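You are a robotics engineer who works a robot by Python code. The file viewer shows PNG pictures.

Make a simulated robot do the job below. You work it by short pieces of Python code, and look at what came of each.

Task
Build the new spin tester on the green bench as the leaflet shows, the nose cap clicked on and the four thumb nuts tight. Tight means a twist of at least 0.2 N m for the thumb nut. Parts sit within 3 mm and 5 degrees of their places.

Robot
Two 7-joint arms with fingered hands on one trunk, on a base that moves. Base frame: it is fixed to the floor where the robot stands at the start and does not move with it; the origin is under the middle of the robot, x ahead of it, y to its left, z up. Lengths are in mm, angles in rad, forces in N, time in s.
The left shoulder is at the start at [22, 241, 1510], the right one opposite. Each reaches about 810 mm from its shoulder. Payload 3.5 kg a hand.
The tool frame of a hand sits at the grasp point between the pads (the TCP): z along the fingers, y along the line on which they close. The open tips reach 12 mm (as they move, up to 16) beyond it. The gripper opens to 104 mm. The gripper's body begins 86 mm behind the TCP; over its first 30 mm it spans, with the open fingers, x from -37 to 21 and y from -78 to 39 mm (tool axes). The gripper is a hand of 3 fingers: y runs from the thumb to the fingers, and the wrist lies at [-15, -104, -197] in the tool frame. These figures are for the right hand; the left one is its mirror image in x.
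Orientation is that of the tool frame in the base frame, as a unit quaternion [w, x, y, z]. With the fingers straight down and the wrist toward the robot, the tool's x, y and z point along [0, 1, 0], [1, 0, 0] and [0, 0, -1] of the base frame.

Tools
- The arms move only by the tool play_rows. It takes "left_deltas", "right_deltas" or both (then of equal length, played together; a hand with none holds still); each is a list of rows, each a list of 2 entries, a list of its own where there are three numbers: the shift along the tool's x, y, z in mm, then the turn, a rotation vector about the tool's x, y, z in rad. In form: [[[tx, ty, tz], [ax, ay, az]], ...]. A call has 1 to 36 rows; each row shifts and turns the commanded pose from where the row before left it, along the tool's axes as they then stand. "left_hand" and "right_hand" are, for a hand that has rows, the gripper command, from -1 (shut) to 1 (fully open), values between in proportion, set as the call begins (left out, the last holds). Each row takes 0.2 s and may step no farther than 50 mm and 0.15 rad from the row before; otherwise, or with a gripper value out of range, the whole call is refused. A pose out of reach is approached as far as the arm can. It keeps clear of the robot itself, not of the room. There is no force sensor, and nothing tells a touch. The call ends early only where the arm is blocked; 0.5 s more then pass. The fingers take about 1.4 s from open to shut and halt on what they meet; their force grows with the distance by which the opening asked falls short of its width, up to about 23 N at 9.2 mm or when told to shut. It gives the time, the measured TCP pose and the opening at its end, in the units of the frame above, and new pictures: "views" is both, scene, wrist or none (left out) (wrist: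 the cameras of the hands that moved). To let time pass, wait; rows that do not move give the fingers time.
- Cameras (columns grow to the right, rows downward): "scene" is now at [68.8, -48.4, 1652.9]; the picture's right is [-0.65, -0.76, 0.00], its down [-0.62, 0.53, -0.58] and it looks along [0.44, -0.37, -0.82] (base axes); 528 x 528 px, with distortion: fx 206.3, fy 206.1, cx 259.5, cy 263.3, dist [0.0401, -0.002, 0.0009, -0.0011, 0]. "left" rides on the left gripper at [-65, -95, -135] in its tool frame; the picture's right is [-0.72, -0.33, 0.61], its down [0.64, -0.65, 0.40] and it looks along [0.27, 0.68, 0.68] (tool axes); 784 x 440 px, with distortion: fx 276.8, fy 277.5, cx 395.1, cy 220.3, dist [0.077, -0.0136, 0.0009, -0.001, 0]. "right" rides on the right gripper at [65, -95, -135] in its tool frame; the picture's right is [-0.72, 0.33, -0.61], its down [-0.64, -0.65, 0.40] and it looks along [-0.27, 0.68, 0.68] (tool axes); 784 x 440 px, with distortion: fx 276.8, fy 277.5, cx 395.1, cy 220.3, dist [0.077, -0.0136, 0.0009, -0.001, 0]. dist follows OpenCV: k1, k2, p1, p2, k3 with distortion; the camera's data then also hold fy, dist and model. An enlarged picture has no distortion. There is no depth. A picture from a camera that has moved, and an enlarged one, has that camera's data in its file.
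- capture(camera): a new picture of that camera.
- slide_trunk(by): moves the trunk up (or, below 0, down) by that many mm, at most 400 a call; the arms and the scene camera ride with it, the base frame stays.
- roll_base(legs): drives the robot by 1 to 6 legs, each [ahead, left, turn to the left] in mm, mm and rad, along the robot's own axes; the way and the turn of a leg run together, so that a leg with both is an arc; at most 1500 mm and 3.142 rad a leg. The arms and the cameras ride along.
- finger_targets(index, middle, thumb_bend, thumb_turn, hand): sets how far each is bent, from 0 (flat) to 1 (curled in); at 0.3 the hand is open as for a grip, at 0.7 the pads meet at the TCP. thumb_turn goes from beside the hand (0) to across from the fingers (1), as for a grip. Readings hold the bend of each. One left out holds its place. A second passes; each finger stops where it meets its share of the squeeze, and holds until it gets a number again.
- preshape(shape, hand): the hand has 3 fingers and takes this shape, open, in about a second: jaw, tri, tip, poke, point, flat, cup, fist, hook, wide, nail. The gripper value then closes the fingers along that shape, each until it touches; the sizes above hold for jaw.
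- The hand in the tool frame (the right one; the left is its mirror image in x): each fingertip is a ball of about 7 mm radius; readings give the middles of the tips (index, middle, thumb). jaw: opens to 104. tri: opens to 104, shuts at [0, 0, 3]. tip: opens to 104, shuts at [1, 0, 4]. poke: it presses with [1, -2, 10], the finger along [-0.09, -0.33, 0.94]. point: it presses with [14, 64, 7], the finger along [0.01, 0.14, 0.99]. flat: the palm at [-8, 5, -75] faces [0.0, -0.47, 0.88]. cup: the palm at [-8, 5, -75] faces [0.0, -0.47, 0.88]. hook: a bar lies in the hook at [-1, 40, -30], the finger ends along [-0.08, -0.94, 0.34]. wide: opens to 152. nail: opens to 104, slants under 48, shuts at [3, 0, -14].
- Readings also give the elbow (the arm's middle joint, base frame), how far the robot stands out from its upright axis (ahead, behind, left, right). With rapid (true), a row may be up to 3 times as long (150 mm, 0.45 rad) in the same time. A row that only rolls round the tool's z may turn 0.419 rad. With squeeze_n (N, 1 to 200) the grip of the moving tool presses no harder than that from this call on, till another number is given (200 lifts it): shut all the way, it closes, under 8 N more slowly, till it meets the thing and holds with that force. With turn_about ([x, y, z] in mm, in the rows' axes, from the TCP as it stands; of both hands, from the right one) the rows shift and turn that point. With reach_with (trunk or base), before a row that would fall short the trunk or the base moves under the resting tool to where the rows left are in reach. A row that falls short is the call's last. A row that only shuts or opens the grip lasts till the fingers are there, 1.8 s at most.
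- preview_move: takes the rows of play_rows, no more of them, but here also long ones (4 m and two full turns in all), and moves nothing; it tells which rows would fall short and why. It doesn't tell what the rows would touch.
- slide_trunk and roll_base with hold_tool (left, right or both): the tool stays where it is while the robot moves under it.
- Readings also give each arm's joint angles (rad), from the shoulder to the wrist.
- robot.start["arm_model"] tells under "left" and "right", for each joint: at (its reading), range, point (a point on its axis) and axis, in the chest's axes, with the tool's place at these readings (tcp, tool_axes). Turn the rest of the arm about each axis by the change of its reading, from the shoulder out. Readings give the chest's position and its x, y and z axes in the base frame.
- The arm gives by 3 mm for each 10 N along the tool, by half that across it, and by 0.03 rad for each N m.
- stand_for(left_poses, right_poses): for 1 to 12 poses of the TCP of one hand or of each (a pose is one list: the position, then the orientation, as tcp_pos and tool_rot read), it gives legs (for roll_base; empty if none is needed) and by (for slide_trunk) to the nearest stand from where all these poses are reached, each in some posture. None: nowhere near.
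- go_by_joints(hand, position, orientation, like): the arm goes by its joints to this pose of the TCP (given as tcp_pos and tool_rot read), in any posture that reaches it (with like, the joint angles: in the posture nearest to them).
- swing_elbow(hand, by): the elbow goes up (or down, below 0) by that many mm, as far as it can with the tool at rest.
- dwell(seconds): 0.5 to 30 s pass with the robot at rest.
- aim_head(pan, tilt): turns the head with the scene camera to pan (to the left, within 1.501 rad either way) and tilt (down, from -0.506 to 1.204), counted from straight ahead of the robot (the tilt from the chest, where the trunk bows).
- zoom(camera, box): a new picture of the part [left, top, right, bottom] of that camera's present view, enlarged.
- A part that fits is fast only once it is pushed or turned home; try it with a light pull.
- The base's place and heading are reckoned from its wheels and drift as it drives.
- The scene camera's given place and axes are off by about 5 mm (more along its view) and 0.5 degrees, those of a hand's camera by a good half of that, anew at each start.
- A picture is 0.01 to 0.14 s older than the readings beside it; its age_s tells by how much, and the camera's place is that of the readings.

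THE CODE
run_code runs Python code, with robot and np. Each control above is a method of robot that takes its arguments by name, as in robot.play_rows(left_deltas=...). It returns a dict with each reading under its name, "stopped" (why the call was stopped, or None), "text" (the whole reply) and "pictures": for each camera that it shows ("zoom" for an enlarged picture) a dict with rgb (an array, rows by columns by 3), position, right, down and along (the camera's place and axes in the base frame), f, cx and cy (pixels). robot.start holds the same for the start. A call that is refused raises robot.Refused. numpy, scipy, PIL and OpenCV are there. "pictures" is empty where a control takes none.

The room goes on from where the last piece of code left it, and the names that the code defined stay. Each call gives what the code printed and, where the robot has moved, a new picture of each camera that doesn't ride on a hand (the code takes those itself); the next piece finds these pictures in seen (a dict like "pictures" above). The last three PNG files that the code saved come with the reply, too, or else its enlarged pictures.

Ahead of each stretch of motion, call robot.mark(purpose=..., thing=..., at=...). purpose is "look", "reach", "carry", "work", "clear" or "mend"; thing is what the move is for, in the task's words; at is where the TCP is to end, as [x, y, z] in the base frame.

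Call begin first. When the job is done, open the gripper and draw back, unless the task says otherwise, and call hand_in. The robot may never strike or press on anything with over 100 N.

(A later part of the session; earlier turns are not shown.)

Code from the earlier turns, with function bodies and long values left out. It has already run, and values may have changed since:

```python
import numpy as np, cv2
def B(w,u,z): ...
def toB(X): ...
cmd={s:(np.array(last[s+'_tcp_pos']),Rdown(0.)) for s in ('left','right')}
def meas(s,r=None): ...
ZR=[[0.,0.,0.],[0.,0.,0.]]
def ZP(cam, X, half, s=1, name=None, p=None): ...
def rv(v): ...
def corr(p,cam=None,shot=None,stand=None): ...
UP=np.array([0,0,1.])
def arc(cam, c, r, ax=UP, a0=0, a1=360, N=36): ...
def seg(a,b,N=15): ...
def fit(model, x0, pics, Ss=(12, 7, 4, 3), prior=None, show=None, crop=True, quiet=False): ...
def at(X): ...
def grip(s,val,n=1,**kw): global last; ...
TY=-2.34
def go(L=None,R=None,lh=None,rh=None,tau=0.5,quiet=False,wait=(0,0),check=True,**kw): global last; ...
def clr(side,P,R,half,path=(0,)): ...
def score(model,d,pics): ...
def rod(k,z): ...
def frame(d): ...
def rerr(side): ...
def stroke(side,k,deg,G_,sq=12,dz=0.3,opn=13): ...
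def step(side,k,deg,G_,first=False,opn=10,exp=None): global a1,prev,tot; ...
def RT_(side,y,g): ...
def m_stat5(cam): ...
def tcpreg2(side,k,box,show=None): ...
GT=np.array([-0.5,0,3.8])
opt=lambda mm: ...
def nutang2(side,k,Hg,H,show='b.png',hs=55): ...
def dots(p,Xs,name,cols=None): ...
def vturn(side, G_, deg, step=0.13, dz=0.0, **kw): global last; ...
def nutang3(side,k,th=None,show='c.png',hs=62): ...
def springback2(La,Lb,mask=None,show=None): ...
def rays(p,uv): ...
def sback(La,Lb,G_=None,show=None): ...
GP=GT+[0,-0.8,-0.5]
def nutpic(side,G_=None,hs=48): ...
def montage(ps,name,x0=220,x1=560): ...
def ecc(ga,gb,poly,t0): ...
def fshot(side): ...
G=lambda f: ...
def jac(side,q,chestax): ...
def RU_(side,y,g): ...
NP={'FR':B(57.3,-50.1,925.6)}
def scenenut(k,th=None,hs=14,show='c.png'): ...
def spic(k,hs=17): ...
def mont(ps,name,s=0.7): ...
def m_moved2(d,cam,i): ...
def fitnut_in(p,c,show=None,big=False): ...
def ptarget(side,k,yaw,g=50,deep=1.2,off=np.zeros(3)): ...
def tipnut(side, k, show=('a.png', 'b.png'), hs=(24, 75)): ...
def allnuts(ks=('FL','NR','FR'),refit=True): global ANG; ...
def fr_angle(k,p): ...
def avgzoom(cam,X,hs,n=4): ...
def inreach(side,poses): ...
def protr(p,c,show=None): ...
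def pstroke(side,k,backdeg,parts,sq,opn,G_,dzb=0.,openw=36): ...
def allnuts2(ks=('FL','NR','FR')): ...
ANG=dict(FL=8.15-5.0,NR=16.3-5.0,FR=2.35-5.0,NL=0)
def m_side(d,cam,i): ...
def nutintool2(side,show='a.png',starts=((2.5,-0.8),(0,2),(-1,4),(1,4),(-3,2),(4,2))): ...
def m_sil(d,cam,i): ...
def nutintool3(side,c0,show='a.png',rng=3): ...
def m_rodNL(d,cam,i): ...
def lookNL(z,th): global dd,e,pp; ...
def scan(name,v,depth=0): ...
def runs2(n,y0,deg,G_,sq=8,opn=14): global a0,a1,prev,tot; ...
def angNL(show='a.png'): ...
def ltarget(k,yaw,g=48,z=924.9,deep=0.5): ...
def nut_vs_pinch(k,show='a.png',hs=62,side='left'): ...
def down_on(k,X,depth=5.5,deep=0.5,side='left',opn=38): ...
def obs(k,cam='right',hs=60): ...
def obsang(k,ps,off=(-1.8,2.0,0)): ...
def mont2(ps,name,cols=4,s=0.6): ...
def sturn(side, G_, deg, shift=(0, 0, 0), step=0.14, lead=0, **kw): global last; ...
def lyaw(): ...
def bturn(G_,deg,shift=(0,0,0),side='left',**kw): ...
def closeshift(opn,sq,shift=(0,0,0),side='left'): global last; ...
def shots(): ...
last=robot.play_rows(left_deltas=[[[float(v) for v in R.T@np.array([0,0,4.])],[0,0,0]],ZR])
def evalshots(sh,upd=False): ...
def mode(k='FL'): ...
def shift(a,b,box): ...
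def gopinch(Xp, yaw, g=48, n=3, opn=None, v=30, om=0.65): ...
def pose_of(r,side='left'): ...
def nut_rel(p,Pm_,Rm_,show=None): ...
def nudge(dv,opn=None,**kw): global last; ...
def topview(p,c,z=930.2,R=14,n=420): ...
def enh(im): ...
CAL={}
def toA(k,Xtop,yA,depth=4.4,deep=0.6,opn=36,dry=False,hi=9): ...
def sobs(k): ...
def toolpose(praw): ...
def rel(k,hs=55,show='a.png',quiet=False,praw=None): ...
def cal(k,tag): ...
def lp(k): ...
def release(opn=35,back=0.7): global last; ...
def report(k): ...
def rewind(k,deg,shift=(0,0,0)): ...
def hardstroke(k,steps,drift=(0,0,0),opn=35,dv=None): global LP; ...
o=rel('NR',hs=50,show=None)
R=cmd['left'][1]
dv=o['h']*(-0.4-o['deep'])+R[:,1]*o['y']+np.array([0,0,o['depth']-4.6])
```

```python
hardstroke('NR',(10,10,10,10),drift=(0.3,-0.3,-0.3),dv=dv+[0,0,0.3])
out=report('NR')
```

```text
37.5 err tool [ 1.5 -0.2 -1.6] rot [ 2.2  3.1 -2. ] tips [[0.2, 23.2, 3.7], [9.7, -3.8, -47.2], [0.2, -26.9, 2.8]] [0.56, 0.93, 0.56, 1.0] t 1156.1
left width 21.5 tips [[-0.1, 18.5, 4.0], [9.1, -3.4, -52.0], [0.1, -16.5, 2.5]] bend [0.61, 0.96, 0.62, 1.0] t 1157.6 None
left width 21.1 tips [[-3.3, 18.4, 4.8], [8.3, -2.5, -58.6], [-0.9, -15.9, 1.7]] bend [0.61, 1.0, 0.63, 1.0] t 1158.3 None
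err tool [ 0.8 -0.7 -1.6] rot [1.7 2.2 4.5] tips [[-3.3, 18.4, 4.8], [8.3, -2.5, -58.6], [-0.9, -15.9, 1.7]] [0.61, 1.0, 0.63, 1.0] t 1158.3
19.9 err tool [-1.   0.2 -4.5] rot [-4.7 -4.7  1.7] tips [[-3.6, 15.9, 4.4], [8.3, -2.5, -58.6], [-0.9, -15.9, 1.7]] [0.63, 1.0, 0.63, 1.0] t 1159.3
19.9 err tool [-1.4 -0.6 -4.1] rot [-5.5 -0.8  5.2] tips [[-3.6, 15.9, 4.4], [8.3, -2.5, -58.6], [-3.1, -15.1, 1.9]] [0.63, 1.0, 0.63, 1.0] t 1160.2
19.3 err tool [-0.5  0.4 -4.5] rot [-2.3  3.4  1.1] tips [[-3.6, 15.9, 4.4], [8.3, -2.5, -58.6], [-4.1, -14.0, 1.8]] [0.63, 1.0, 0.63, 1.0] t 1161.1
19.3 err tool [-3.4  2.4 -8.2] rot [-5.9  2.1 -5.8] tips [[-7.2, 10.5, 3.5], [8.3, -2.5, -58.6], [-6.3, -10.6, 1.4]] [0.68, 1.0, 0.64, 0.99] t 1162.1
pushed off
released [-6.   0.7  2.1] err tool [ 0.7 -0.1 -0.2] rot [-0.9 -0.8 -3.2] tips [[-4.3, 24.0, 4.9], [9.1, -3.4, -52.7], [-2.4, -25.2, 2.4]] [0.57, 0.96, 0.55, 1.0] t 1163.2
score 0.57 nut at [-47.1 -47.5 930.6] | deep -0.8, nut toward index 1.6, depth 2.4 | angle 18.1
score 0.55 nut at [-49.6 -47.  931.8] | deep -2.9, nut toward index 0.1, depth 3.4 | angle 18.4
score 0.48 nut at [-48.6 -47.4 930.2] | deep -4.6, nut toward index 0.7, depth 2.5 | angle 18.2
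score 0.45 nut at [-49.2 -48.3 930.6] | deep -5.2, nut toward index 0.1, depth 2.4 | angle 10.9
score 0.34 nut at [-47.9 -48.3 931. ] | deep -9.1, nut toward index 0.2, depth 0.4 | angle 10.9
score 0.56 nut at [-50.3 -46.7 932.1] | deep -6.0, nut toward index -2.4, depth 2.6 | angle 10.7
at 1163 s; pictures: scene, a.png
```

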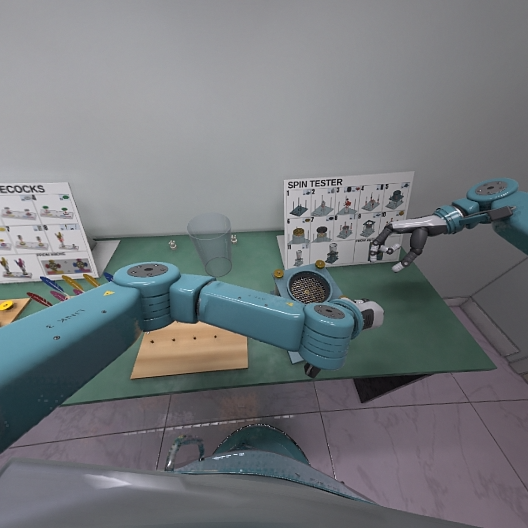

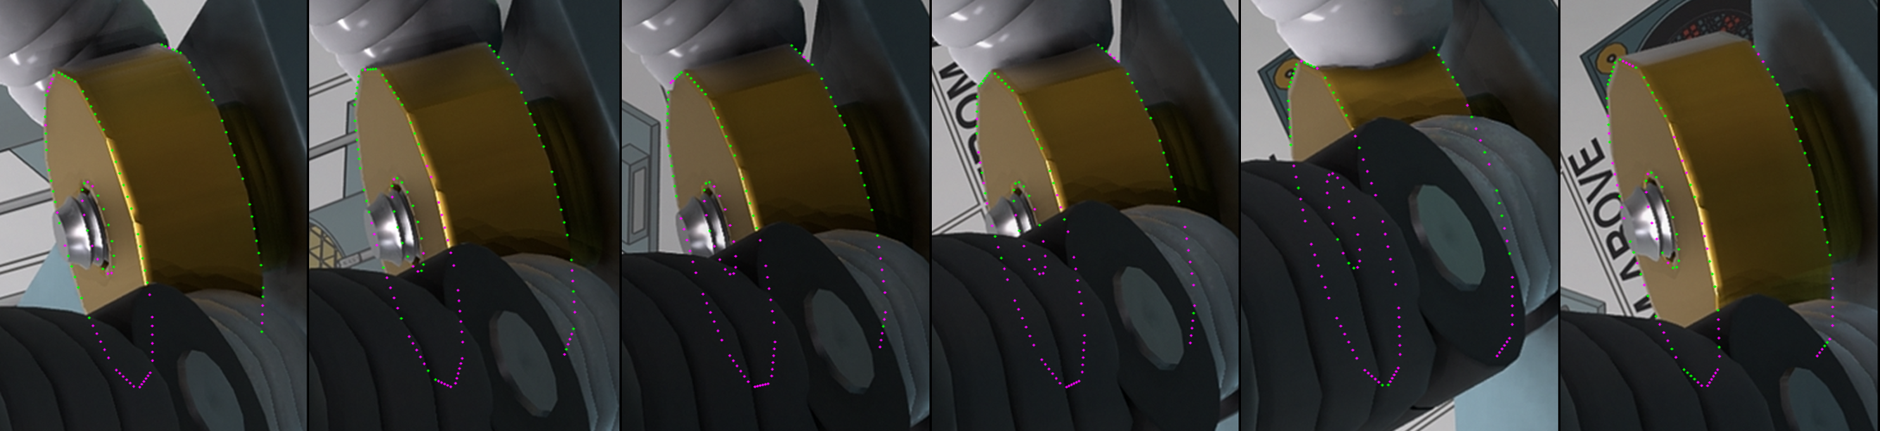

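```python
o=out[-1]; R=cmd['left'][1]
dv=o['h']*(0.6-o['deep'])+R[:,1]*o['y']+np.array([0,0,o['depth']-4.2])
print(toB(cmd['left'][0]+R@GT+dv).round(1),'earlier A',toB(CAL['NR','A']).round(1))
RA=RT_('left',-57,48); hA=RA[:,2]*[1,1,0]; hA/=np.linalg.norm(hA)
XA=CAL['NR','A']+hA*0.6-[0,0,4.4]; sh=toB(XA)-toB(cmd['left'][0]+R@GT); print(sh.round(1))
robot.mark(purpose='reach',thing='near-right thumb nut',at=at(XA))
bturn(GP,lyaw()+57,sh); o=cal('NR','A')
```

```text
[-49.4 -47.1 926.5] earlier A [-47.7 -47.6 929.8]
[ 9.1  1.4 -2.7]
35.5 err tool [ 0.5 -1.2 -1.4] rot [-2.3  0.6 -2.1] tips [[1.1, 24.7, 4.1], [9.1, -4.0, -47.4], [0.2, -25.4, 3.1]] [0.56, 0.93, 0.55, 1.0] t 1165.0
score 0.72 nut at [-47.  -46.9 931. ] | deep 0.2, nut toward index 0.6, depth 3.8 | angle 10.9
commanded point for the top centre [-46.6 -47.5 929.2]
at 1165 s; pictures: scene, a.png
```

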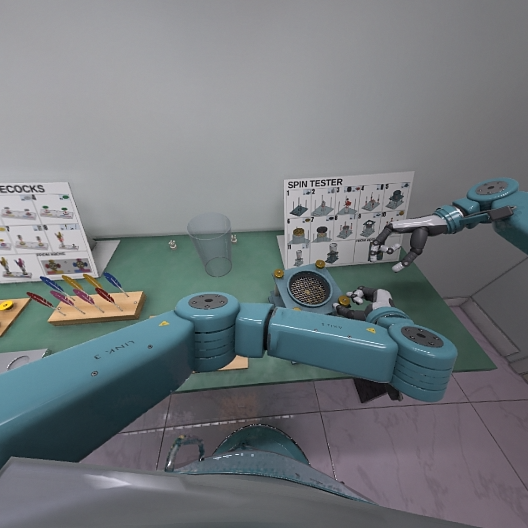

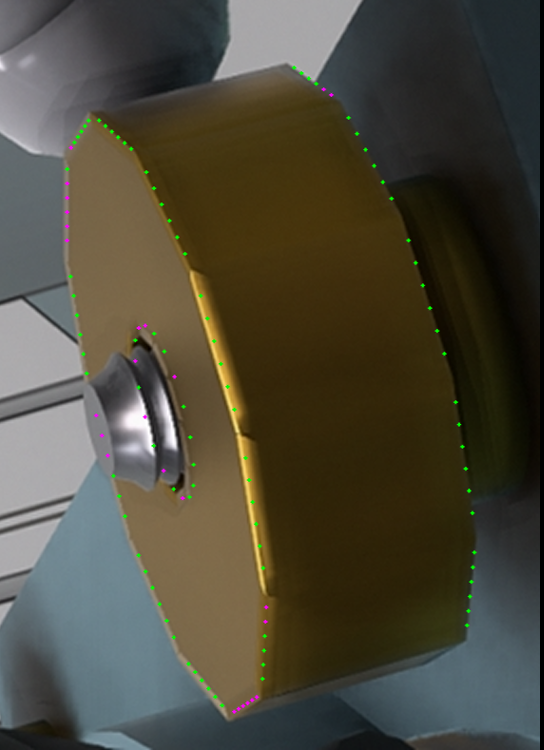

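```python
def brisk(G_,angs,shift=(0,0,0),side='left',dry=False,**kw):
    global last
    P,R=cmd[side]; C=P+R@G_; ax=R.T@np.array([0,0,-1.]); a=sum(angs); dC=B(*shift)-B(0,0,0); rows=[]; Ri=R
    for x in angs:
        rows.append([[float(v) for v in Ri.T@dC*x/a],[float(v) for v in ax*x]]); Ri=Ri@rv(ax*x)
    rows.append(ZR); ta=[float(x) for x in G_]
    t_=robot.preview_move(**{side+'_deltas':rows},turn_about=ta)['text']
    if dry: return t_.split('\n')[0]
    assert 'every row is in reach' in t_,t_
    t0=last['clock']; r=robot.play_rows(**{side+'_deltas':rows},turn_about=ta,rapid=True,**kw); last=r
    if r['stopped']: print('!!!',r['text']); raise RuntimeError('stopped')
    cmd[side]=(C+dC-Ri@G_,Ri); print('%.1f s'%(r['clock']-t0),r[side+'_width'],end=' '); rerr(side)
def briskstroke(k,angs,drift=(0,0,0),dv=(0,0,0),opn=35):
    global LP
    LP=[]
    nudge(dv,opn=4,squeeze_n=12); grip('left',-1,1,squeeze_n=200); rerr('left'); LP.append(lp(k))
    brisk(GP,angs,drift); LP.append(lp(k))
    release(opn); LP.append(lp(k))
robot.mark(purpose='work',thing='near-right thumb nut: tighten',at=at(cmd['left'][0]))
briskstroke('NR',(0.2,0.305),drift=(-0.5,0.1,-0.5),dv=o['h']*0.2+np.array([0,0,-0.6]))
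out=report('NR')
```

```text
16.0 err tool [ 0.1  0.9 -1.1] rot [-9.6 -0.5 -5.3] tips [[-1.0, 15.7, 5.1], [7.7, -0.9, -52.0], [1.2, -18.8, 2.8]] [0.62, 0.96, 0.63, 1.0] t 1166.7
left width 13.2 tips [[-1.7, 14.5, 4.6], [8.0, -1.0, -56.1], [2.5, -19.2, 2.9]] bend [0.63, 0.99, 0.62, 1.0] t 1167.5 None
err tool [ 0.6  1.2 -1.8] rot [-13.8   1.5 -11.5] tips [[-1.7, 14.5, 4.6], [8.0, -1.0, -56.1], [2.5, -19.2, 2.9]] [0.63, 0.99, 0.62, 1.0] t 1167.5
0.9 s 13.1 err tool [3.9 0.8 2.9] rot [-4.6 -1.9 14.7] tips [[-1.7, 14.5, 4.6], [8.8, -1.3, -57.3], [-1.0, -13.8, 2.6]] [0.63, 1.0, 0.64, 1.0] t 1168.4
released [ 3.1 -1.2  0.7] err tool [-2.2 -0.3 -2.1] rot [-4.   1.7 -0.6] tips [[-0.6, 26.2, 4.0], [9.0, -3.8, -49.0], [-1.0, -25.8, 2.5]] [0.55, 0.94, 0.56, 1.0] t 1169.7
score 0.56 nut at [-47.4 -46.6 931. ] | deep 1.2, nut toward index -2.0, depth 4.5 | angle 12.6
score 0.57 nut at [-47.2 -48.4 931.4] | deep 6.7, nut toward index 1.1, depth 4.5 | angle 6.4
score 0.74 nut at [-50.3 -46.8 931.4] | deep 2.8, nut toward index -0.1, depth 4.4 | angle 6.5
at 1170 s; pictures: scene, a.png
```

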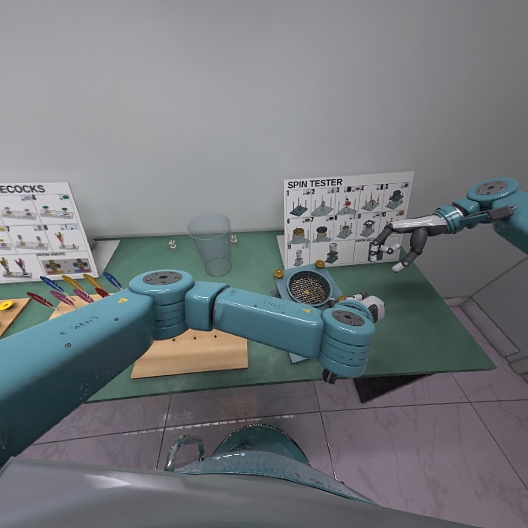

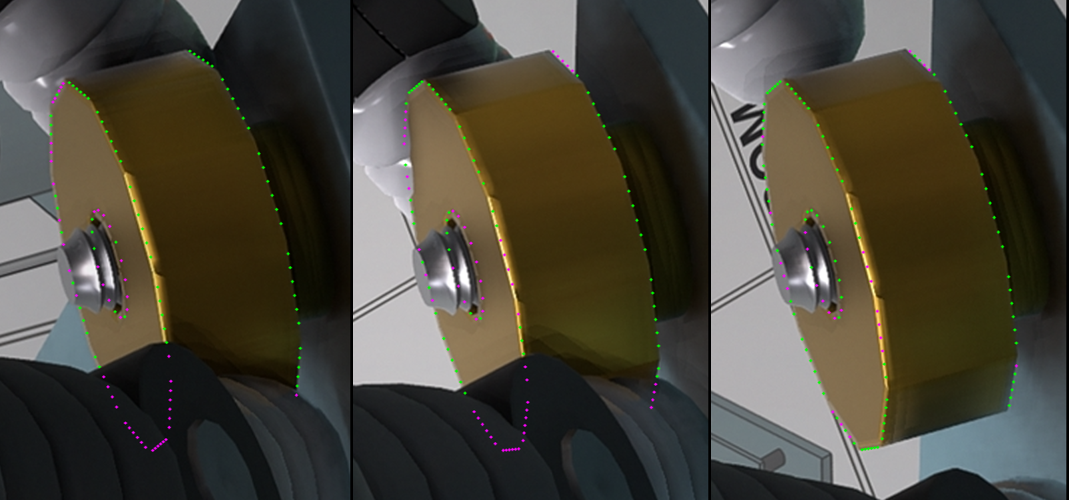

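```python
XA=CAL['NR','A']+hA*(-0.7)-[0,0,4.5]; R=cmd['left'][1]; sh=toB(XA)-toB(cmd['left'][0]+R@GT); print(sh.round(1))
bturn(GP,lyaw()+57,sh); o=cal('NR','A')
print(brisk(GP,(0.2,0.33,0.33,0.2),dry=True))
for y in (-100,-110,-118,-126):
    Pt,Rt=ltarget('NR',y,z=925.8); 
    for hf in (10,16.5):
        c=clr('left',Pt,Rt,hf); c={kk:v for kk,v in c.items() if kk not in ('NR','cNR')}; print(y,hf,sorted([(v[0],kk,v[1]) for kk,v in c.items()])[:2],end=' ')
    print()
s0=ZP('scene',rod('NR',927),12,2); r0=ZP('right',rod('NR',927),30,2,name='b.png')
```

```text
[-3.2 -0.6 -0.3]
34.2 err tool [ 0.7  0.5 -1.4] rot [-6.4  4.5  0.7] tips [[1.0, 24.5, 3.5], [8.0, -4.0, -47.5], [0.5, -25.8, 3.5]] [0.56, 0.93, 0.57, 1.0] t 1171.2
score 0.72 nut at [-50.  -46.6 931.4] | deep 1.5, nut toward index -1.8, depth 5.1 | angle 6.5
commanded point for the top centre [-49.1 -46.9 929.8]
every row is in reach
-100 10 [(1.1, 'plate', 't3'), (2.0, 'sNR', 'i3')] -100 16.5 [(1.0, 'plate', 't3'), (5.0, 'top', 't3')] 
-110 10 [(1.0, 'plate', 't3'), (2.0, 'sNR', 'i3')] -110 16.5 [(1.0, 'plate', 't3'), (3.4, 'top', 't3')] 
-118 10 [(1.0, 'plate', 't3'), (2.0, 'sNR', 'i3')] -118 16.5 [(1.0, 'plate', 't3'), (2.1, 'top', 't3')] 
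-126 10 [(1.0, 'plate', 't3'), (2.0, 'sNR', 'i3')] -126 16.5 [(1.0, 'plate', 't3'), (1.2, 'top', 't3')]
at 1178 s; pictures: scene, a.png, b.png
```

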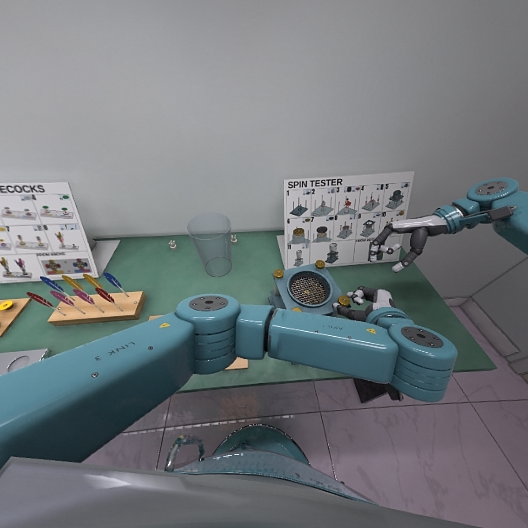

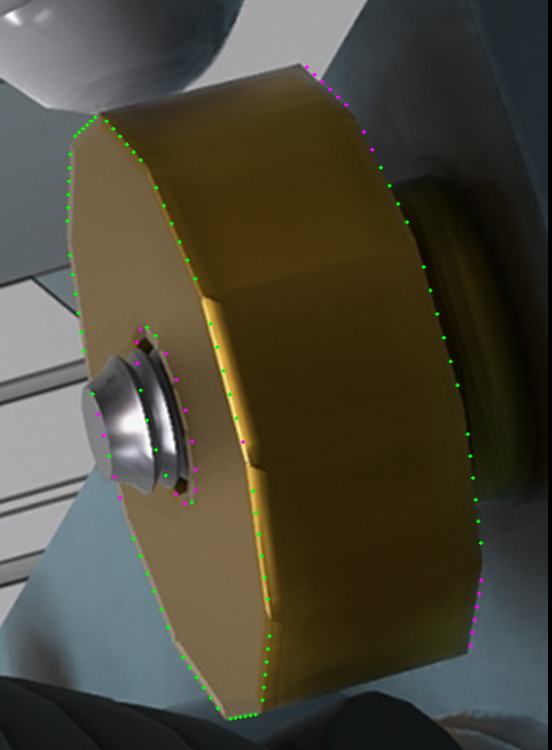

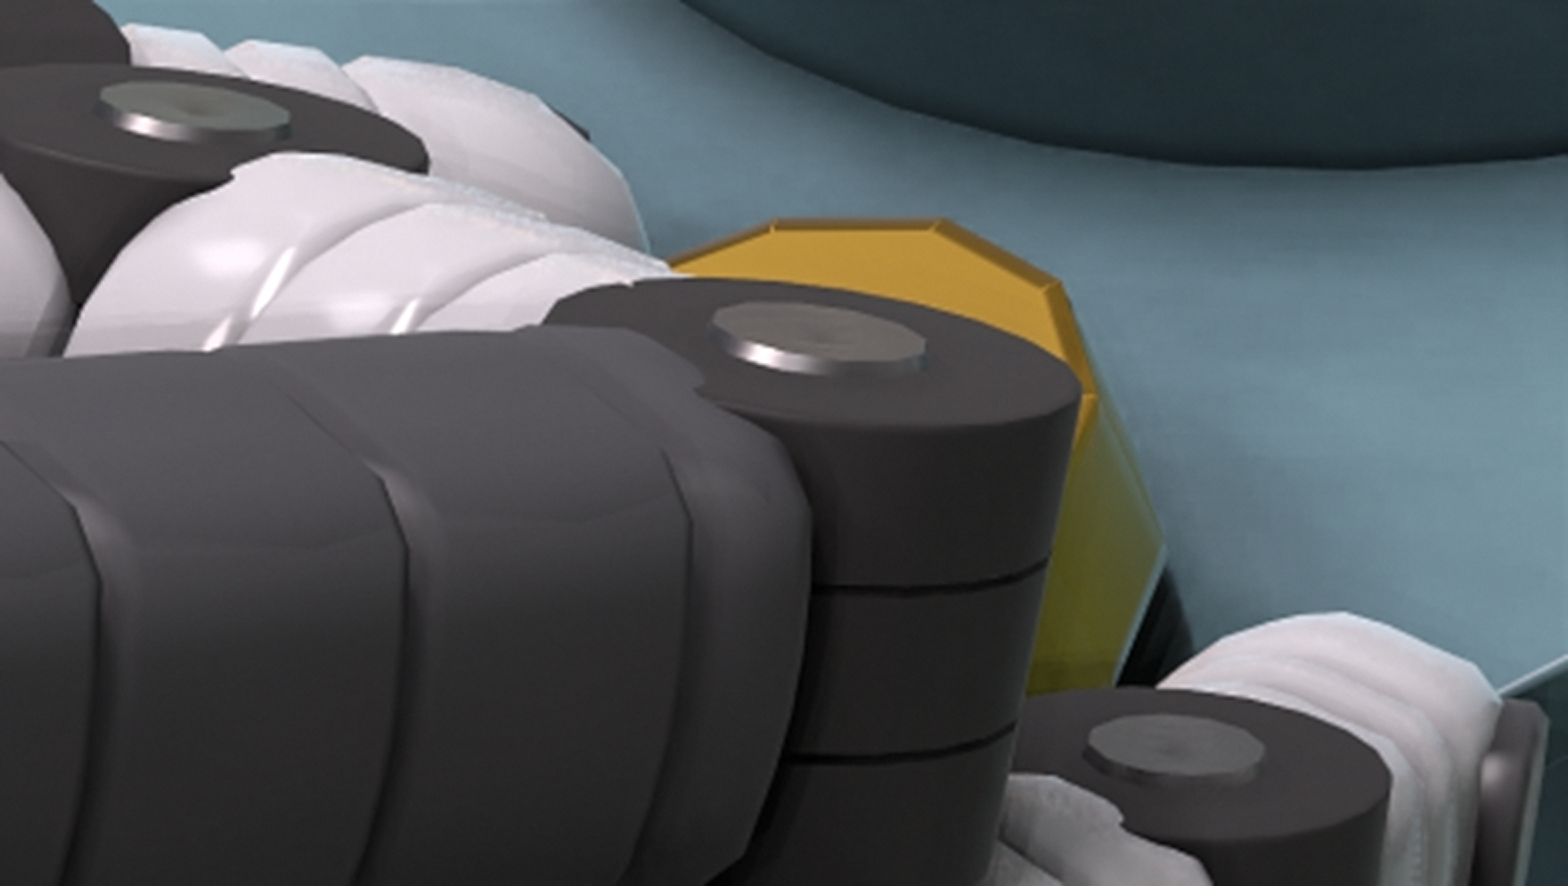

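```python
R=cmd['left'][1]; dv=o['h']*(-0.3-o['deep'])*0.8+R[:,1]*o['y']*0.7+np.array([0,0,0.6])
nudge(dv); o=rel('NR',hs=50,show=None)
if 3.3<o['depth']<5.0 and -1.6<o['deep']<1.0 and abs(o['y'])<1.6:
    briskstroke('NR',(0.2,0.33,0.33,0.2),drift=(-0.5,0.1,-0.3),dv=np.array([0,0,min(0,o['depth']-4.3)]),opn=33)
    out=report('NR')
```

```text
34.3 err tool [-0.7 -1.4 -0.8] rot [-5.6  4.6 -1.1] tips [[1.0, 24.5, 3.5], [8.0, -4.0, -47.5], [0.5, -25.8, 3.5]] [0.56, 0.93, 0.57, 1.0] t 1181.9
score 0.71 nut at [-49.9 -47.7 931.3] | deep 0.4, nut toward index 0.2, depth 4.9 | angle 6.5
15.1 err tool [-0.7 -1.1 -1.2] rot [-6.3  2.6 -3.8] tips [[-0.5, 16.5, 5.0], [8.5, -2.6, -50.0], [0.2, -16.7, 2.5]] [0.61, 0.95, 0.64, 1.0] t 1187.6
left width 13.8 tips [[-2.4, 16.6, 5.0], [8.3, -0.9, -54.0], [-0.3, -16.3, 3.7]] bend [0.61, 0.97, 0.64, 1.0] t 1188.4 None
err tool [ 2.2  0.  -1. ] rot [-13.5  -2.9  -0.8] tips [[-2.4, 16.6, 5.0], [8.3, -0.9, -54.0], [-0.3, -16.3, 3.7]] [0.61, 0.97, 0.64, 1.0] t 1188.4
1.3 s 13.7 err tool [ 3.3 -0.6 -0.2] rot [-3.  -7.6 11.5] tips [[-1.5, 18.7, 4.3], [7.9, -0.7, -58.0], [-2.0, -14.2, 2.9]] [0.6, 1.0, 0.64, 1.0] t 1189.7
released [ 0. -0.  0.] err tool [ 0.1  0.6 -1.1] rot [-4.3 -0.  -0.2] tips [[0.6, 24.0, 4.5], [8.8, -4.7, -48.0], [-0.1, -22.9, 2.2]] [0.56, 0.93, 0.57, 1.0] t 1191.3
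score 0.60 nut at [-49.3 -48.4 930.8] | deep 0.1, nut toward index 0.5, depth 3.7 | angle 8.5
score 0.58 nut at [-47.5 -48.7 931.1] | deep -0.3, nut toward index 2.8, depth 2.8 | angle 23.6
score 0.60 nut at [-47.7 -49.5 930.5] | deep -3.0, nut toward index -0.2, depth 3.8 | angle 24.3
at 1193 s; pictures: scene, a.png
```

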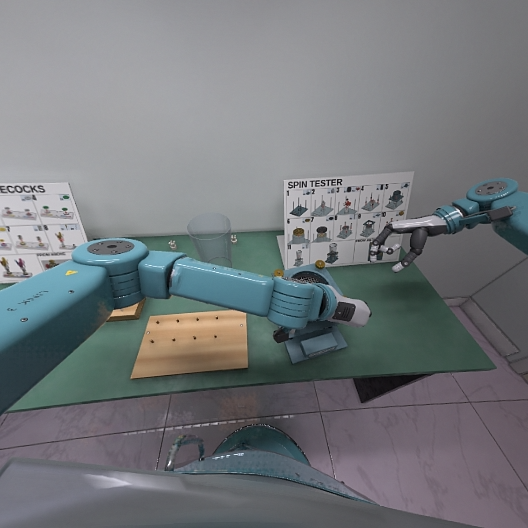

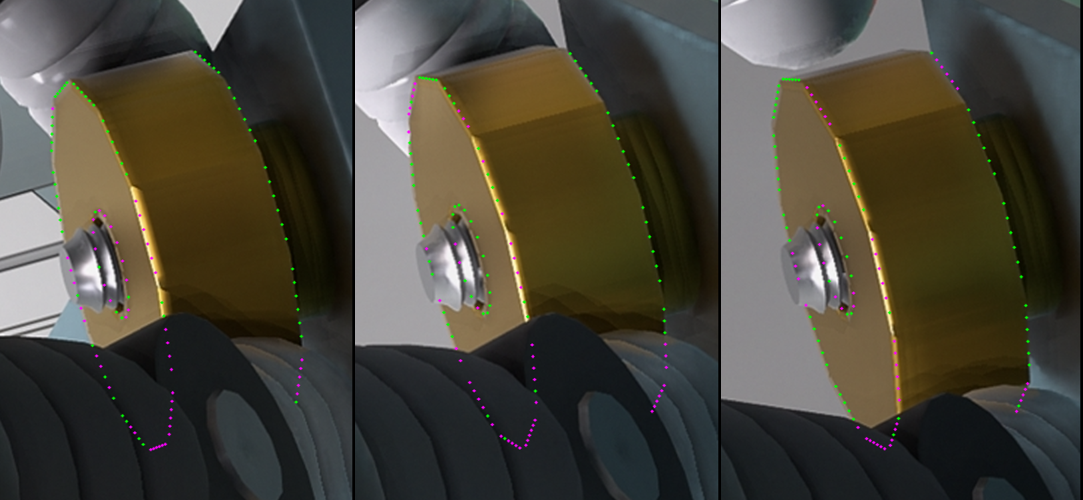

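```python
P,R=cmd['left']
go([(P+[0,0,14],R,45)],None,tau=0.2,quiet=True); rerr('left')
sh2=shots(); oo=evalshots({k:sh2[k] for k in ('FL','FR')})
o=rel('NR',hs=45)
q=ZP('left',rod('NR',930),16,2,name='b.png')
print(last['clock'])
```

```text
3 rows: ['every row is in reach']
err tool [-0.4  0.4 -1.5] rot [-4.3 -0.  -0.2] tips [[0.6, 24.0, 4.5], [8.9, -3.0, -46.8], [0.3, -25.1, 3.2]] [0.56, 0.93, 0.56, 1.0] t 1197.6
FL (43.9,93.9) s0.33 ang 15.4 (+4.0) pr 3.51 | FR (68.0,-23.8) s0.69 ang 21.8 (+7.3) pr 2.39 heading 11.6
score 0.69 nut at [-46.9 -49.4 931.1] | deep -3.3, nut toward index 0.8, depth -9.2 | angle 24.6
1197.6
at 1198 s; pictures: scene, a.png, b.png
```

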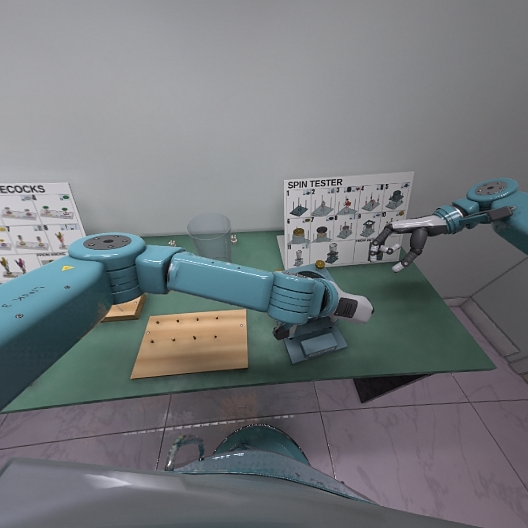

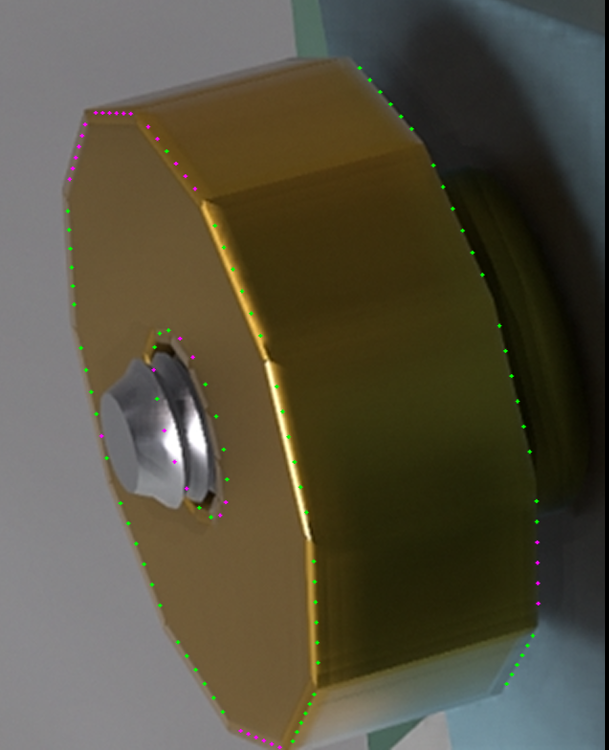

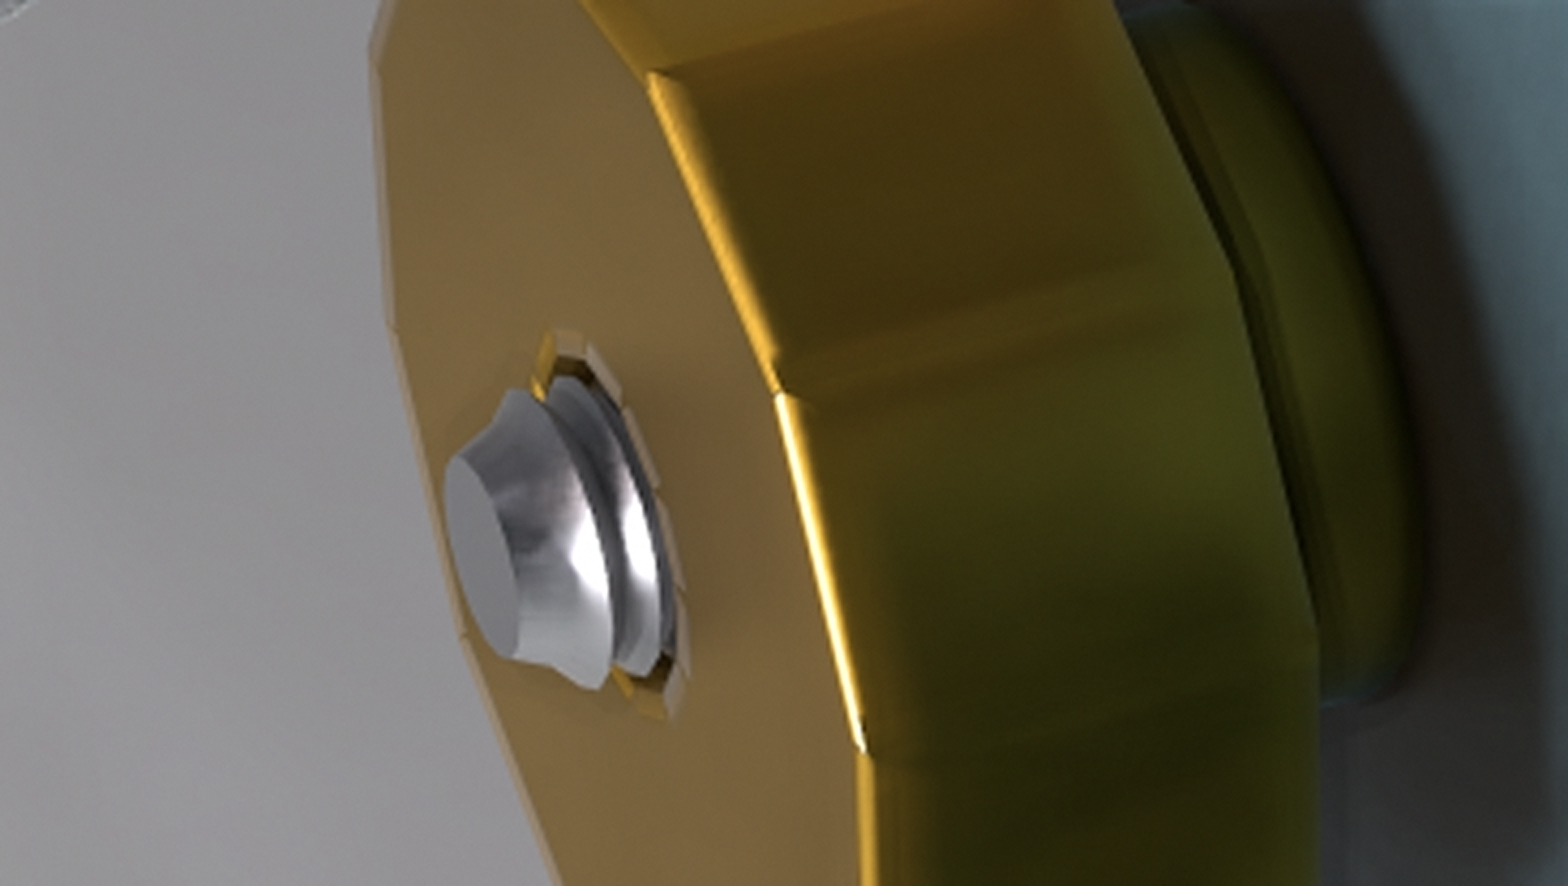

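```python
def protrL(praw,k,show=None):
    o=rel(k,praw=praw,show=None,quiet=True); p=corr(praw); c=toB(o['X']); th=(o['ang']+TY)%30
    def m1(d,cam,i):
        cc,ea,eb,ax=frame(dict(d,tw=0,tu=0)); e=lambda k:np.cos(k*np.pi/6)*ea+np.sin(k*np.pi/6)*eb; v=cam-cc; a0=np.arctan2(v@eb,v@ea); j0=int(np.floor(a0/(np.pi/6))); out=[]
        for j in range(j0-6,j0+6):
            a,b=e(j)*.8+e(j+1)*.2,e(j)*.2+e(j+1)*.8
            if abs(j-j0)<=1: out.append(seg(cc+12.92*a-ax*9.3,cc+12.92*b-ax*9.3,10))
            elif abs(j-j0)>=5: out.append(seg(cc+12.92*a-ax*0.35,cc+12.92*b-ax*0.35,10))
            if abs(j-j0)<=2: out.append(seg(cc+12.55*a,cc+12.55*b,8))
        return out
    d=fit(m1,dict(w=c[0],u=c[1],z=c[2],th=th),[p],Ss=(8,5,3),quiet=True,prior=dict(w=1,u=1,z=1,th=1))
    def m2(e,cam,i):
        C=B(d['w'],d['u'],d['z']+e['h']); v=(cam-C)*[1,1,0]; v/=np.linalg.norm(v); s_=np.cross(UP,v)
        return [arc(cam,C+s_*e['s'],1.95,UP,0,345,60)]
    res=[(lambda e:(score(m2,e,[p]),e))(fit(m2,dict(s=0,h=h),[p],Ss=(8,5,3),quiet=True)) for h in (2.1,2.4,2.7,3.0)]
    s2,e=max(res,key=lambda x:x[0])
    if show: fit(lambda x,cam,i:m1(d,cam,i)+m2(x,cam,i),e,[p],Ss=(3,),quiet=True,show=show,prior=dict(s=0.001,h=0.001))
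    return round(float(e['h']),3),round(float(e['s']),2),round(float(s2),2),round(float(score(m1,d,[p])),2)
for i,p_ in enumerate(LP): print(protrL(p_,'NR',show='t%d.png'%i))
print('now (at rest)',protrL(lp('NR'),'NR'))
```

```text
(2.832, -0.72, 0.87, 0.43)
(2.951, -0.94, 0.95, 0.47)
(2.808, -0.15, 0.95, 0.63)
now (at rest) (2.464, 0.07, 0.94, 0.65)
at 1198 s; pictures: t0.png, t1.png, t2.png
```

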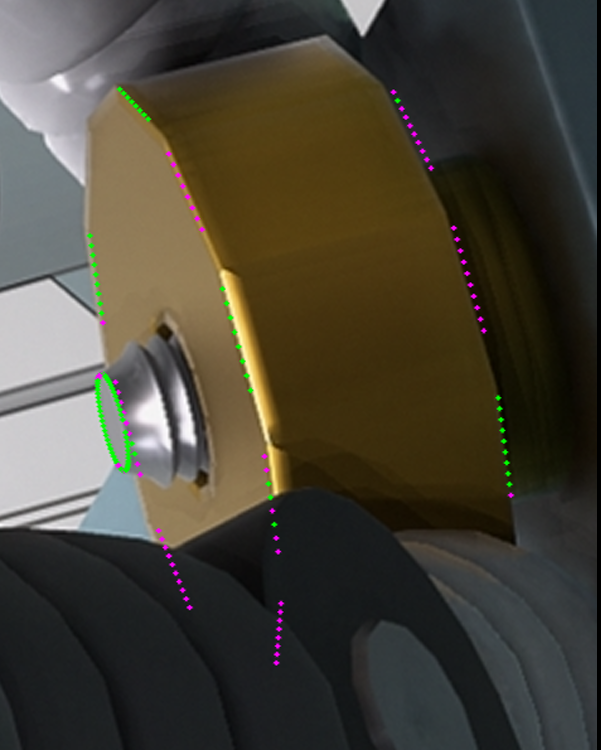

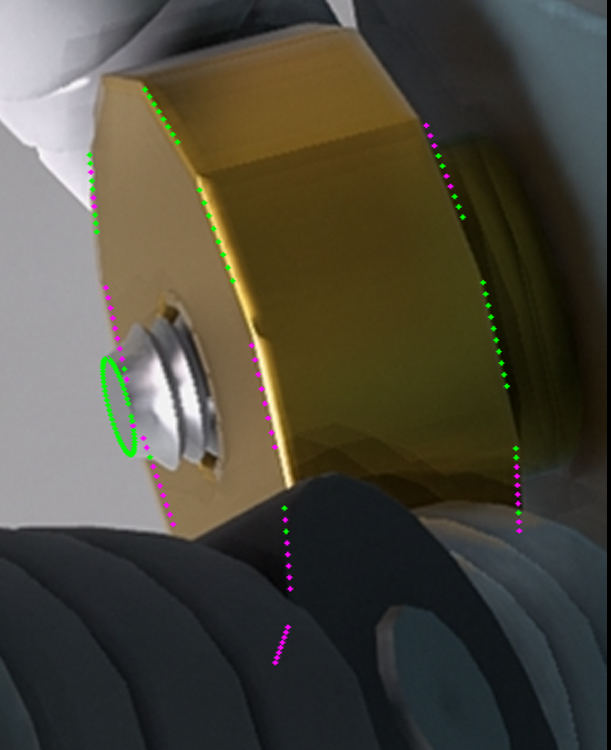

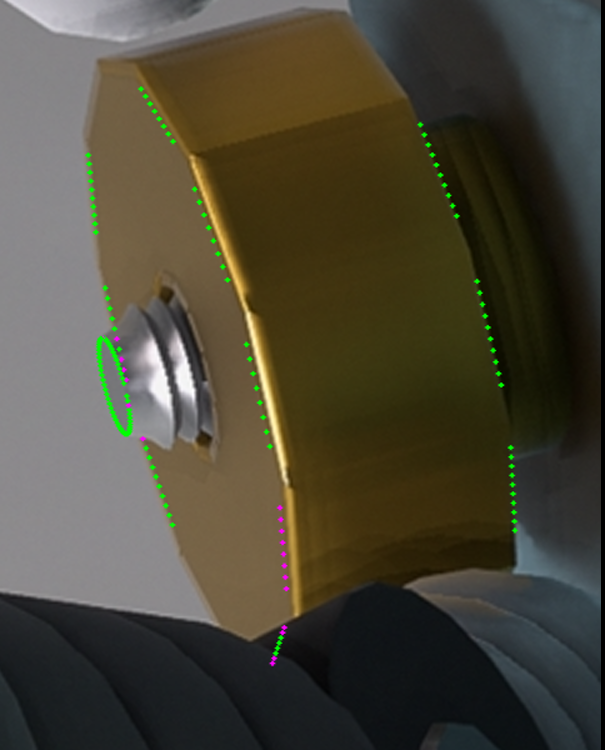

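```python
def arrive(k,yA,depth=4.0,deep=-0.2,opn=35):
    # wind back above the nut and come down to the stroke's start
    P,R=cmd['left']; C=P+R@GT; RA=RT_('left',yA,48); h=RA[:,2]*[1,1,0]; h/=np.linalg.norm(h); Xp=CAL[k,'A']+h*deep-[0,0,depth]; y0=lyaw(); w=[]
    for f,g in ((0.33,0.1),(0.66,0.45),(1,1)):
        Ri=RT_('left',y0+(yA-y0)*f,48); Xi=C*(1-f)+Xp*f; Xi[2]=C[2]*(1-g)+Xp[2]*g; w.append((Xi-Ri@GT,Ri,40,0.7))
    go(w,None,tau=0.3,quiet=True,lh=opt(opn)); rerr('left')
    return cal(k,'A')
def corrv(o,depth=4.3,deep=-0.1):
    R=cmd['left'][1]; return o['h']*(deep-o['deep'])+R[:,1]*o['y']+np.array([0,0,o['depth']-depth])
def longstroke(k,o,angs=(0.22,0.4,0.4,0.1),drift=(0,0,0),opn=33,lift=9.):
    global LP,last
    dv=corrv(o); assert np.linalg.norm(dv)<3.2,dv
    if np.linalg.norm(dv)>1.3: nudge(dv*0.85); dv=np.zeros(3)
    nudge(dv,opn=4,squeeze_n=12); grip('left',-1,1,squeeze_n=200)
    brisk(GP,angs,drift); LP=[lp(k)]
    P,R=cmd['left']; e=meas('left')[0]-P; e=e*0.7 if np.linalg.norm(e)>4.5 else e*0; up=np.array([0,0,lift/2])
    last=robot.play_rows(left_deltas=[[[float(v) for v in R.T@e],[0,0,0]],ZR]+[[[float(v) for v in R.T@up],[0,0,0]]]*2,left_hand=opt(opn)); cmd['left']=(P+e+2*up,R); rerr('left'); LP.append(lp(k))
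    out=report(k); print('advance (mod 30) %.1f'%((o['ang']-out[-1]['ang'])%30)); ANG[k]=out[-1]['ang']; return out
robot.mark(purpose='work',thing='near-right thumb nut: tighten',at=at(NP['NR']))
o=arrive('NR',-57); print(corrv(o).round(1))
if np.linalg.norm(corrv(o))<3.2: out=longstroke('NR',o,drift=(1.0,-1.2,-0.3))
```

```text
10 rows: ['every row is in reach']
err tool [ 0.5  0.5 -1.9] rot [1.2 2.9 4.1] tips [[-0.3, 24.9, 4.3], [8.9, -3.0, -46.8], [0.3, -25.1, 3.2]] [0.56, 0.93, 0.56, 1.0] t 1200.0
score 0.69 nut at [-47.9 -47.  930.9] | deep -2.0, nut toward index 1.7, depth 3.6 | angle 24.6
commanded point for the top centre [-46.6 -47.4 929.4]
[ 2.3 -1.1 -0.7]
34.4 err tool [ 0.5 -1.2 -1.2] rot [2.  3.  2.3] tips [[-0.3, 24.9, 4.3], [8.9, -3.0, -46.8], [0.3, -25.1, 3.2]] [0.56, 0.93, 0.56, 1.0] t 1200.6
18.8 err tool [-0.8 -0.6 -2.3] rot [-0.5  0.8 -1.3] tips [[-1.5, 18.7, 5.2], [7.8, -4.5, -49.5], [-0.3, -20.0, 2.5]] [0.6, 0.95, 0.6, 1.0] t 1202.4
left width 15.7 tips [[-1.5, 15.4, 4.2], [7.9, -2.7, -53.7], [0.4, -18.0, 3.0]] bend [0.62, 0.97, 0.61, 1.0] t 1203.1 None
1.3 s 14.3 err tool [ 4.6 -0.4  4.3] rot [-5.9 -3.2 12.4] tips [[-0.3, 12.7, 4.1], [7.9, -2.2, -59.0], [0.2, -12.2, 1.3]] [0.64, 1.0, 0.63, 1.0] t 1204.4
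err tool [ 0.7 -0.3 -2.1] rot [-4.6  3.3 -0.2] tips [[-0.4, 23.9, 3.2], [7.5, -4.0, -49.1], [-0.5, -25.3, 2.9]] [0.57, 0.94, 0.57, 1.0] t 1205.7
score 0.60 nut at [-49.  -48.6 931. ] | deep 8.9, nut toward index 2.1, depth 5.0 | angle 2.8
score 0.65 nut at [-48.3 -49.4 931.2] | deep 4.8, nut toward index 1.6, depth -5.2 | angle 3.5
advance (mod 30) 21.1
at 1206 s; pictures: scene, a.png
```

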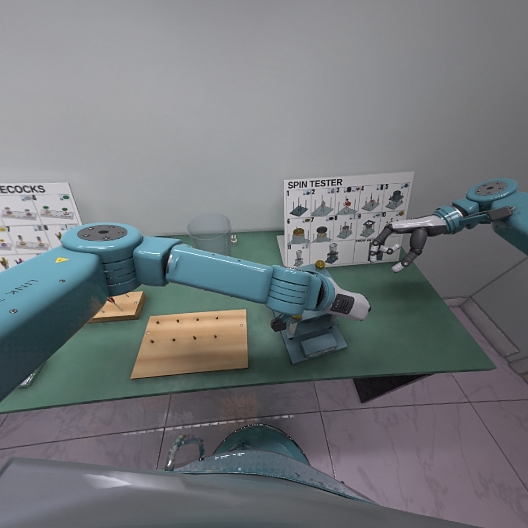

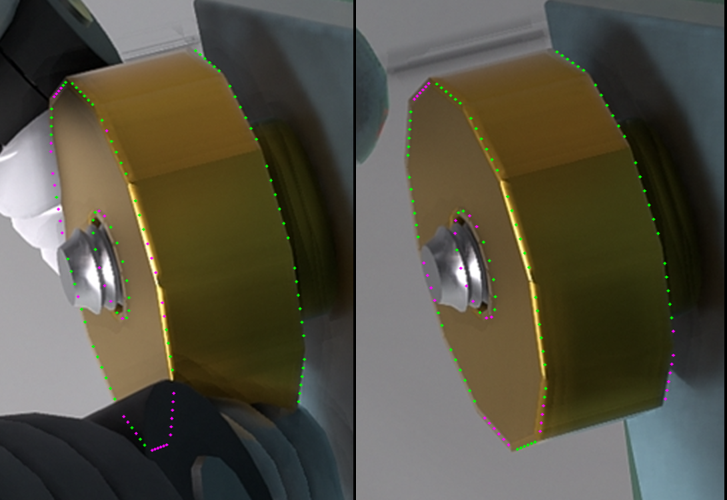

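```python
def corrv(o,depth=4.3,deep=-0.5):
    R=cmd['left'][1]; return o['h']*(deep-o['deep'])+R[:,1]*o['y']+np.array([0,0,o['depth']-depth])
CAL['NR','A']=B(-47.6,-47.3,929.4)
o=arrive('NR',-57,deep=-0.5); print(corrv(o).round(1))
if np.linalg.norm(corrv(o))<3.2: out=longstroke('NR',o,drift=(0.3,-0.6,-0.3))
```

```text
10 rows: ['every row is in reach']
err tool [ 0.8 -1.4 -1.8] rot [-4.6  4.7  1.5] tips [[-0.4, 24.7, 4.2], [8.1, -3.3, -48.5], [0.7, -26.3, 2.9]] [0.56, 0.93, 0.56, 1.0] t 1208.2
score 0.73 nut at [-48.3 -47.7 930.6] | deep -0.5, nut toward index 0.2, depth 4.3 | angle 3.9
commanded point for the top centre [-47.5 -47.4 929.7]
[ 0.1 -0.2  0. ]
21.9 err tool [ 0.5 -1.3 -1.9] rot [-5.3  2.8 -1.2] tips [[-0.9, 15.6, 2.9], [7.8, -2.4, -54.2], [-0.8, -18.2, 3.6]] [0.63, 0.97, 0.62, 1.0] t 1210.2
left width 19.1 tips [[0.4, 15.9, 2.9], [7.5, -1.8, -58.2], [0.0, -16.3, 2.8]] bend [0.63, 1.0, 0.62, 1.0] t 1210.9 None
1.5 s 20.6 err tool [ -3.2   2.3 -10.6] rot [-5.9  3.  -3.4] tips [[-2.0, 13.1, 3.4], [8.1, -3.1, -55.7], [-4.3, -13.6, 1.9]] [0.66, 0.99, 0.63, 0.99] t 1212.4
err tool [ 0.1  1.1 -2.2] rot [-6.  -1.8 -2.7] tips [[-2.0, 22.3, 3.8], [8.5, -4.2, -48.3], [-0.2, -25.1, 3.3]] [0.57, 0.94, 0.56, 1.0] t 1213.8
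score 0.36 nut at [-48.2 -48.6 930.2] | deep -8.8, nut toward index -1.7, depth 1.8 | angle 4.7
score 0.67 nut at [-48.4 -50.4 930.3] | deep -8.1, nut toward index -1.0, depth -7.8 | angle 5.4
advance (mod 30) 28.5
at 1214 s; pictures: scene, a.png
```

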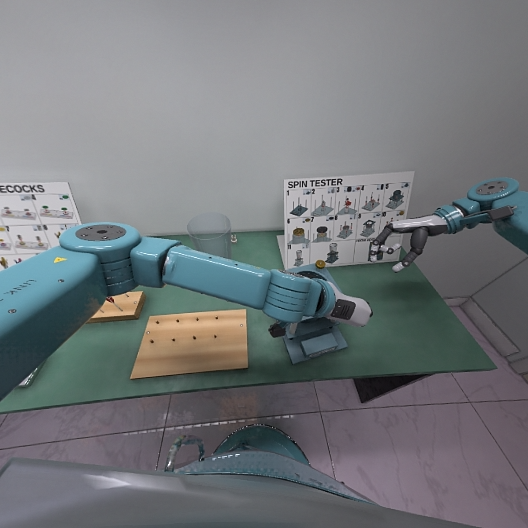

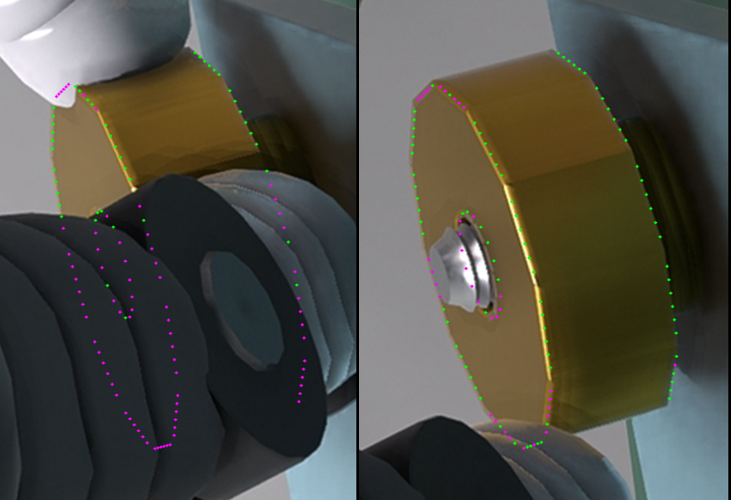

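```python
ANG['NR']=4.5
P,R=cmd['left']; C=P+R@GT
for y in (-66,-72,-78,-84,-100,-120,-135,-142,-150):
    Pt,Rt=ltarget('FR',y,z=926.0); poses=[(P+[0,0,25],R),(Pt+[0,0,30],Rt),(Pt,Rt)]
    ok,t_=inreach('left',poses); print(y,ok,end=' ')
    for hf in (10,17):
        c=clr('left',Pt,Rt,hf); c={kk:v for kk,v in c.items() if kk not in ('FR','cFR','sFR')}; print(hf,sorted([(v[0],kk,v[1]) for kk,v in c.items()])[:3],end=' ')
    print()
```

```text
-66 True 10 [(1.4, 'plate', 't3'), (2.7, 'top', 't2'), (17.6, 'mesh', 't3')] 17 [(0.8, 'top', 't3'), (1.2, 'plate', 't3'), (14.7, 'mesh', 't3')] 
-72 True 10 [(1.5, 'plate', 't3'), (2.7, 'top', 't2'), (17.9, 'mesh', 't3')] 17 [(1.2, 'plate', 't3'), (1.4, 'top', 't3'), (15.4, 'mesh', 't3')] 
-78 True 10 [(1.7, 'plate', 't3'), (2.9, 'top', 't2'), (18.2, 'mesh', 't3')] 17 [(1.2, 'plate', 't3'), (2.1, 'top', 't2'), (16.1, 'mesh', 't3')] 
-84 True 10 [(1.9, 'plate', 't3'), (3.2, 'top', 't2'), (18.5, 'mesh', 't2')] 17 [(1.2, 'plate', 't3'), (2.3, 'top', 't2'), (16.9, 'mesh', 't3')] 
-100 True 10 [(3.0, 'plate', 't3'), (5.1, 'top', 't2'), (19.8, 'mesh', 't2')] 17 [(2.2, 'plate', 't3'), (4.6, 'top', 't2'), (19.5, 'mesh', 't2')] 
-120 True 10 [(0.9, 'plate', 'i3'), (6.3, 'top', 'i2'), (18.8, 'mesh', 'i2')] 17 [(2.0, 'plate', 'i3'), (7.7, 'top', 'i2'), (20.1, 'mesh', 'i2')] 
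-135 True 10 [(-0.8, 'plate', 'i3'), (2.2, 'top', 'i2'), (15.7, 'mesh', 'i2')] 17 [(-1.1, 'plate', 'i3'), (2.5, 'top', 'i2'), (15.8, 'mesh', 'i2')] 
-142 True 10 [(-1.6, 'plate', 'i3'), (0.9, 'top', 'i2'), (14.6, 'mesh', 'i2')] 17 [(-2.4, 'plate', 'i3'), (0.7, 'top', 'i2'), (14.1, 'mesh', 'i2')] 
-150 True 10 [(-2.4, 'plate', 'i3'), (0.0, 'top', 'i2'), (13.5, 'mesh', 'i2')] 17 [(-3.2, 'plate', 'i3'), (-1.1, 'top', 'i2'), (12.5, 'mesh', 'i2')]
at 1214 s; pictures: scene
```

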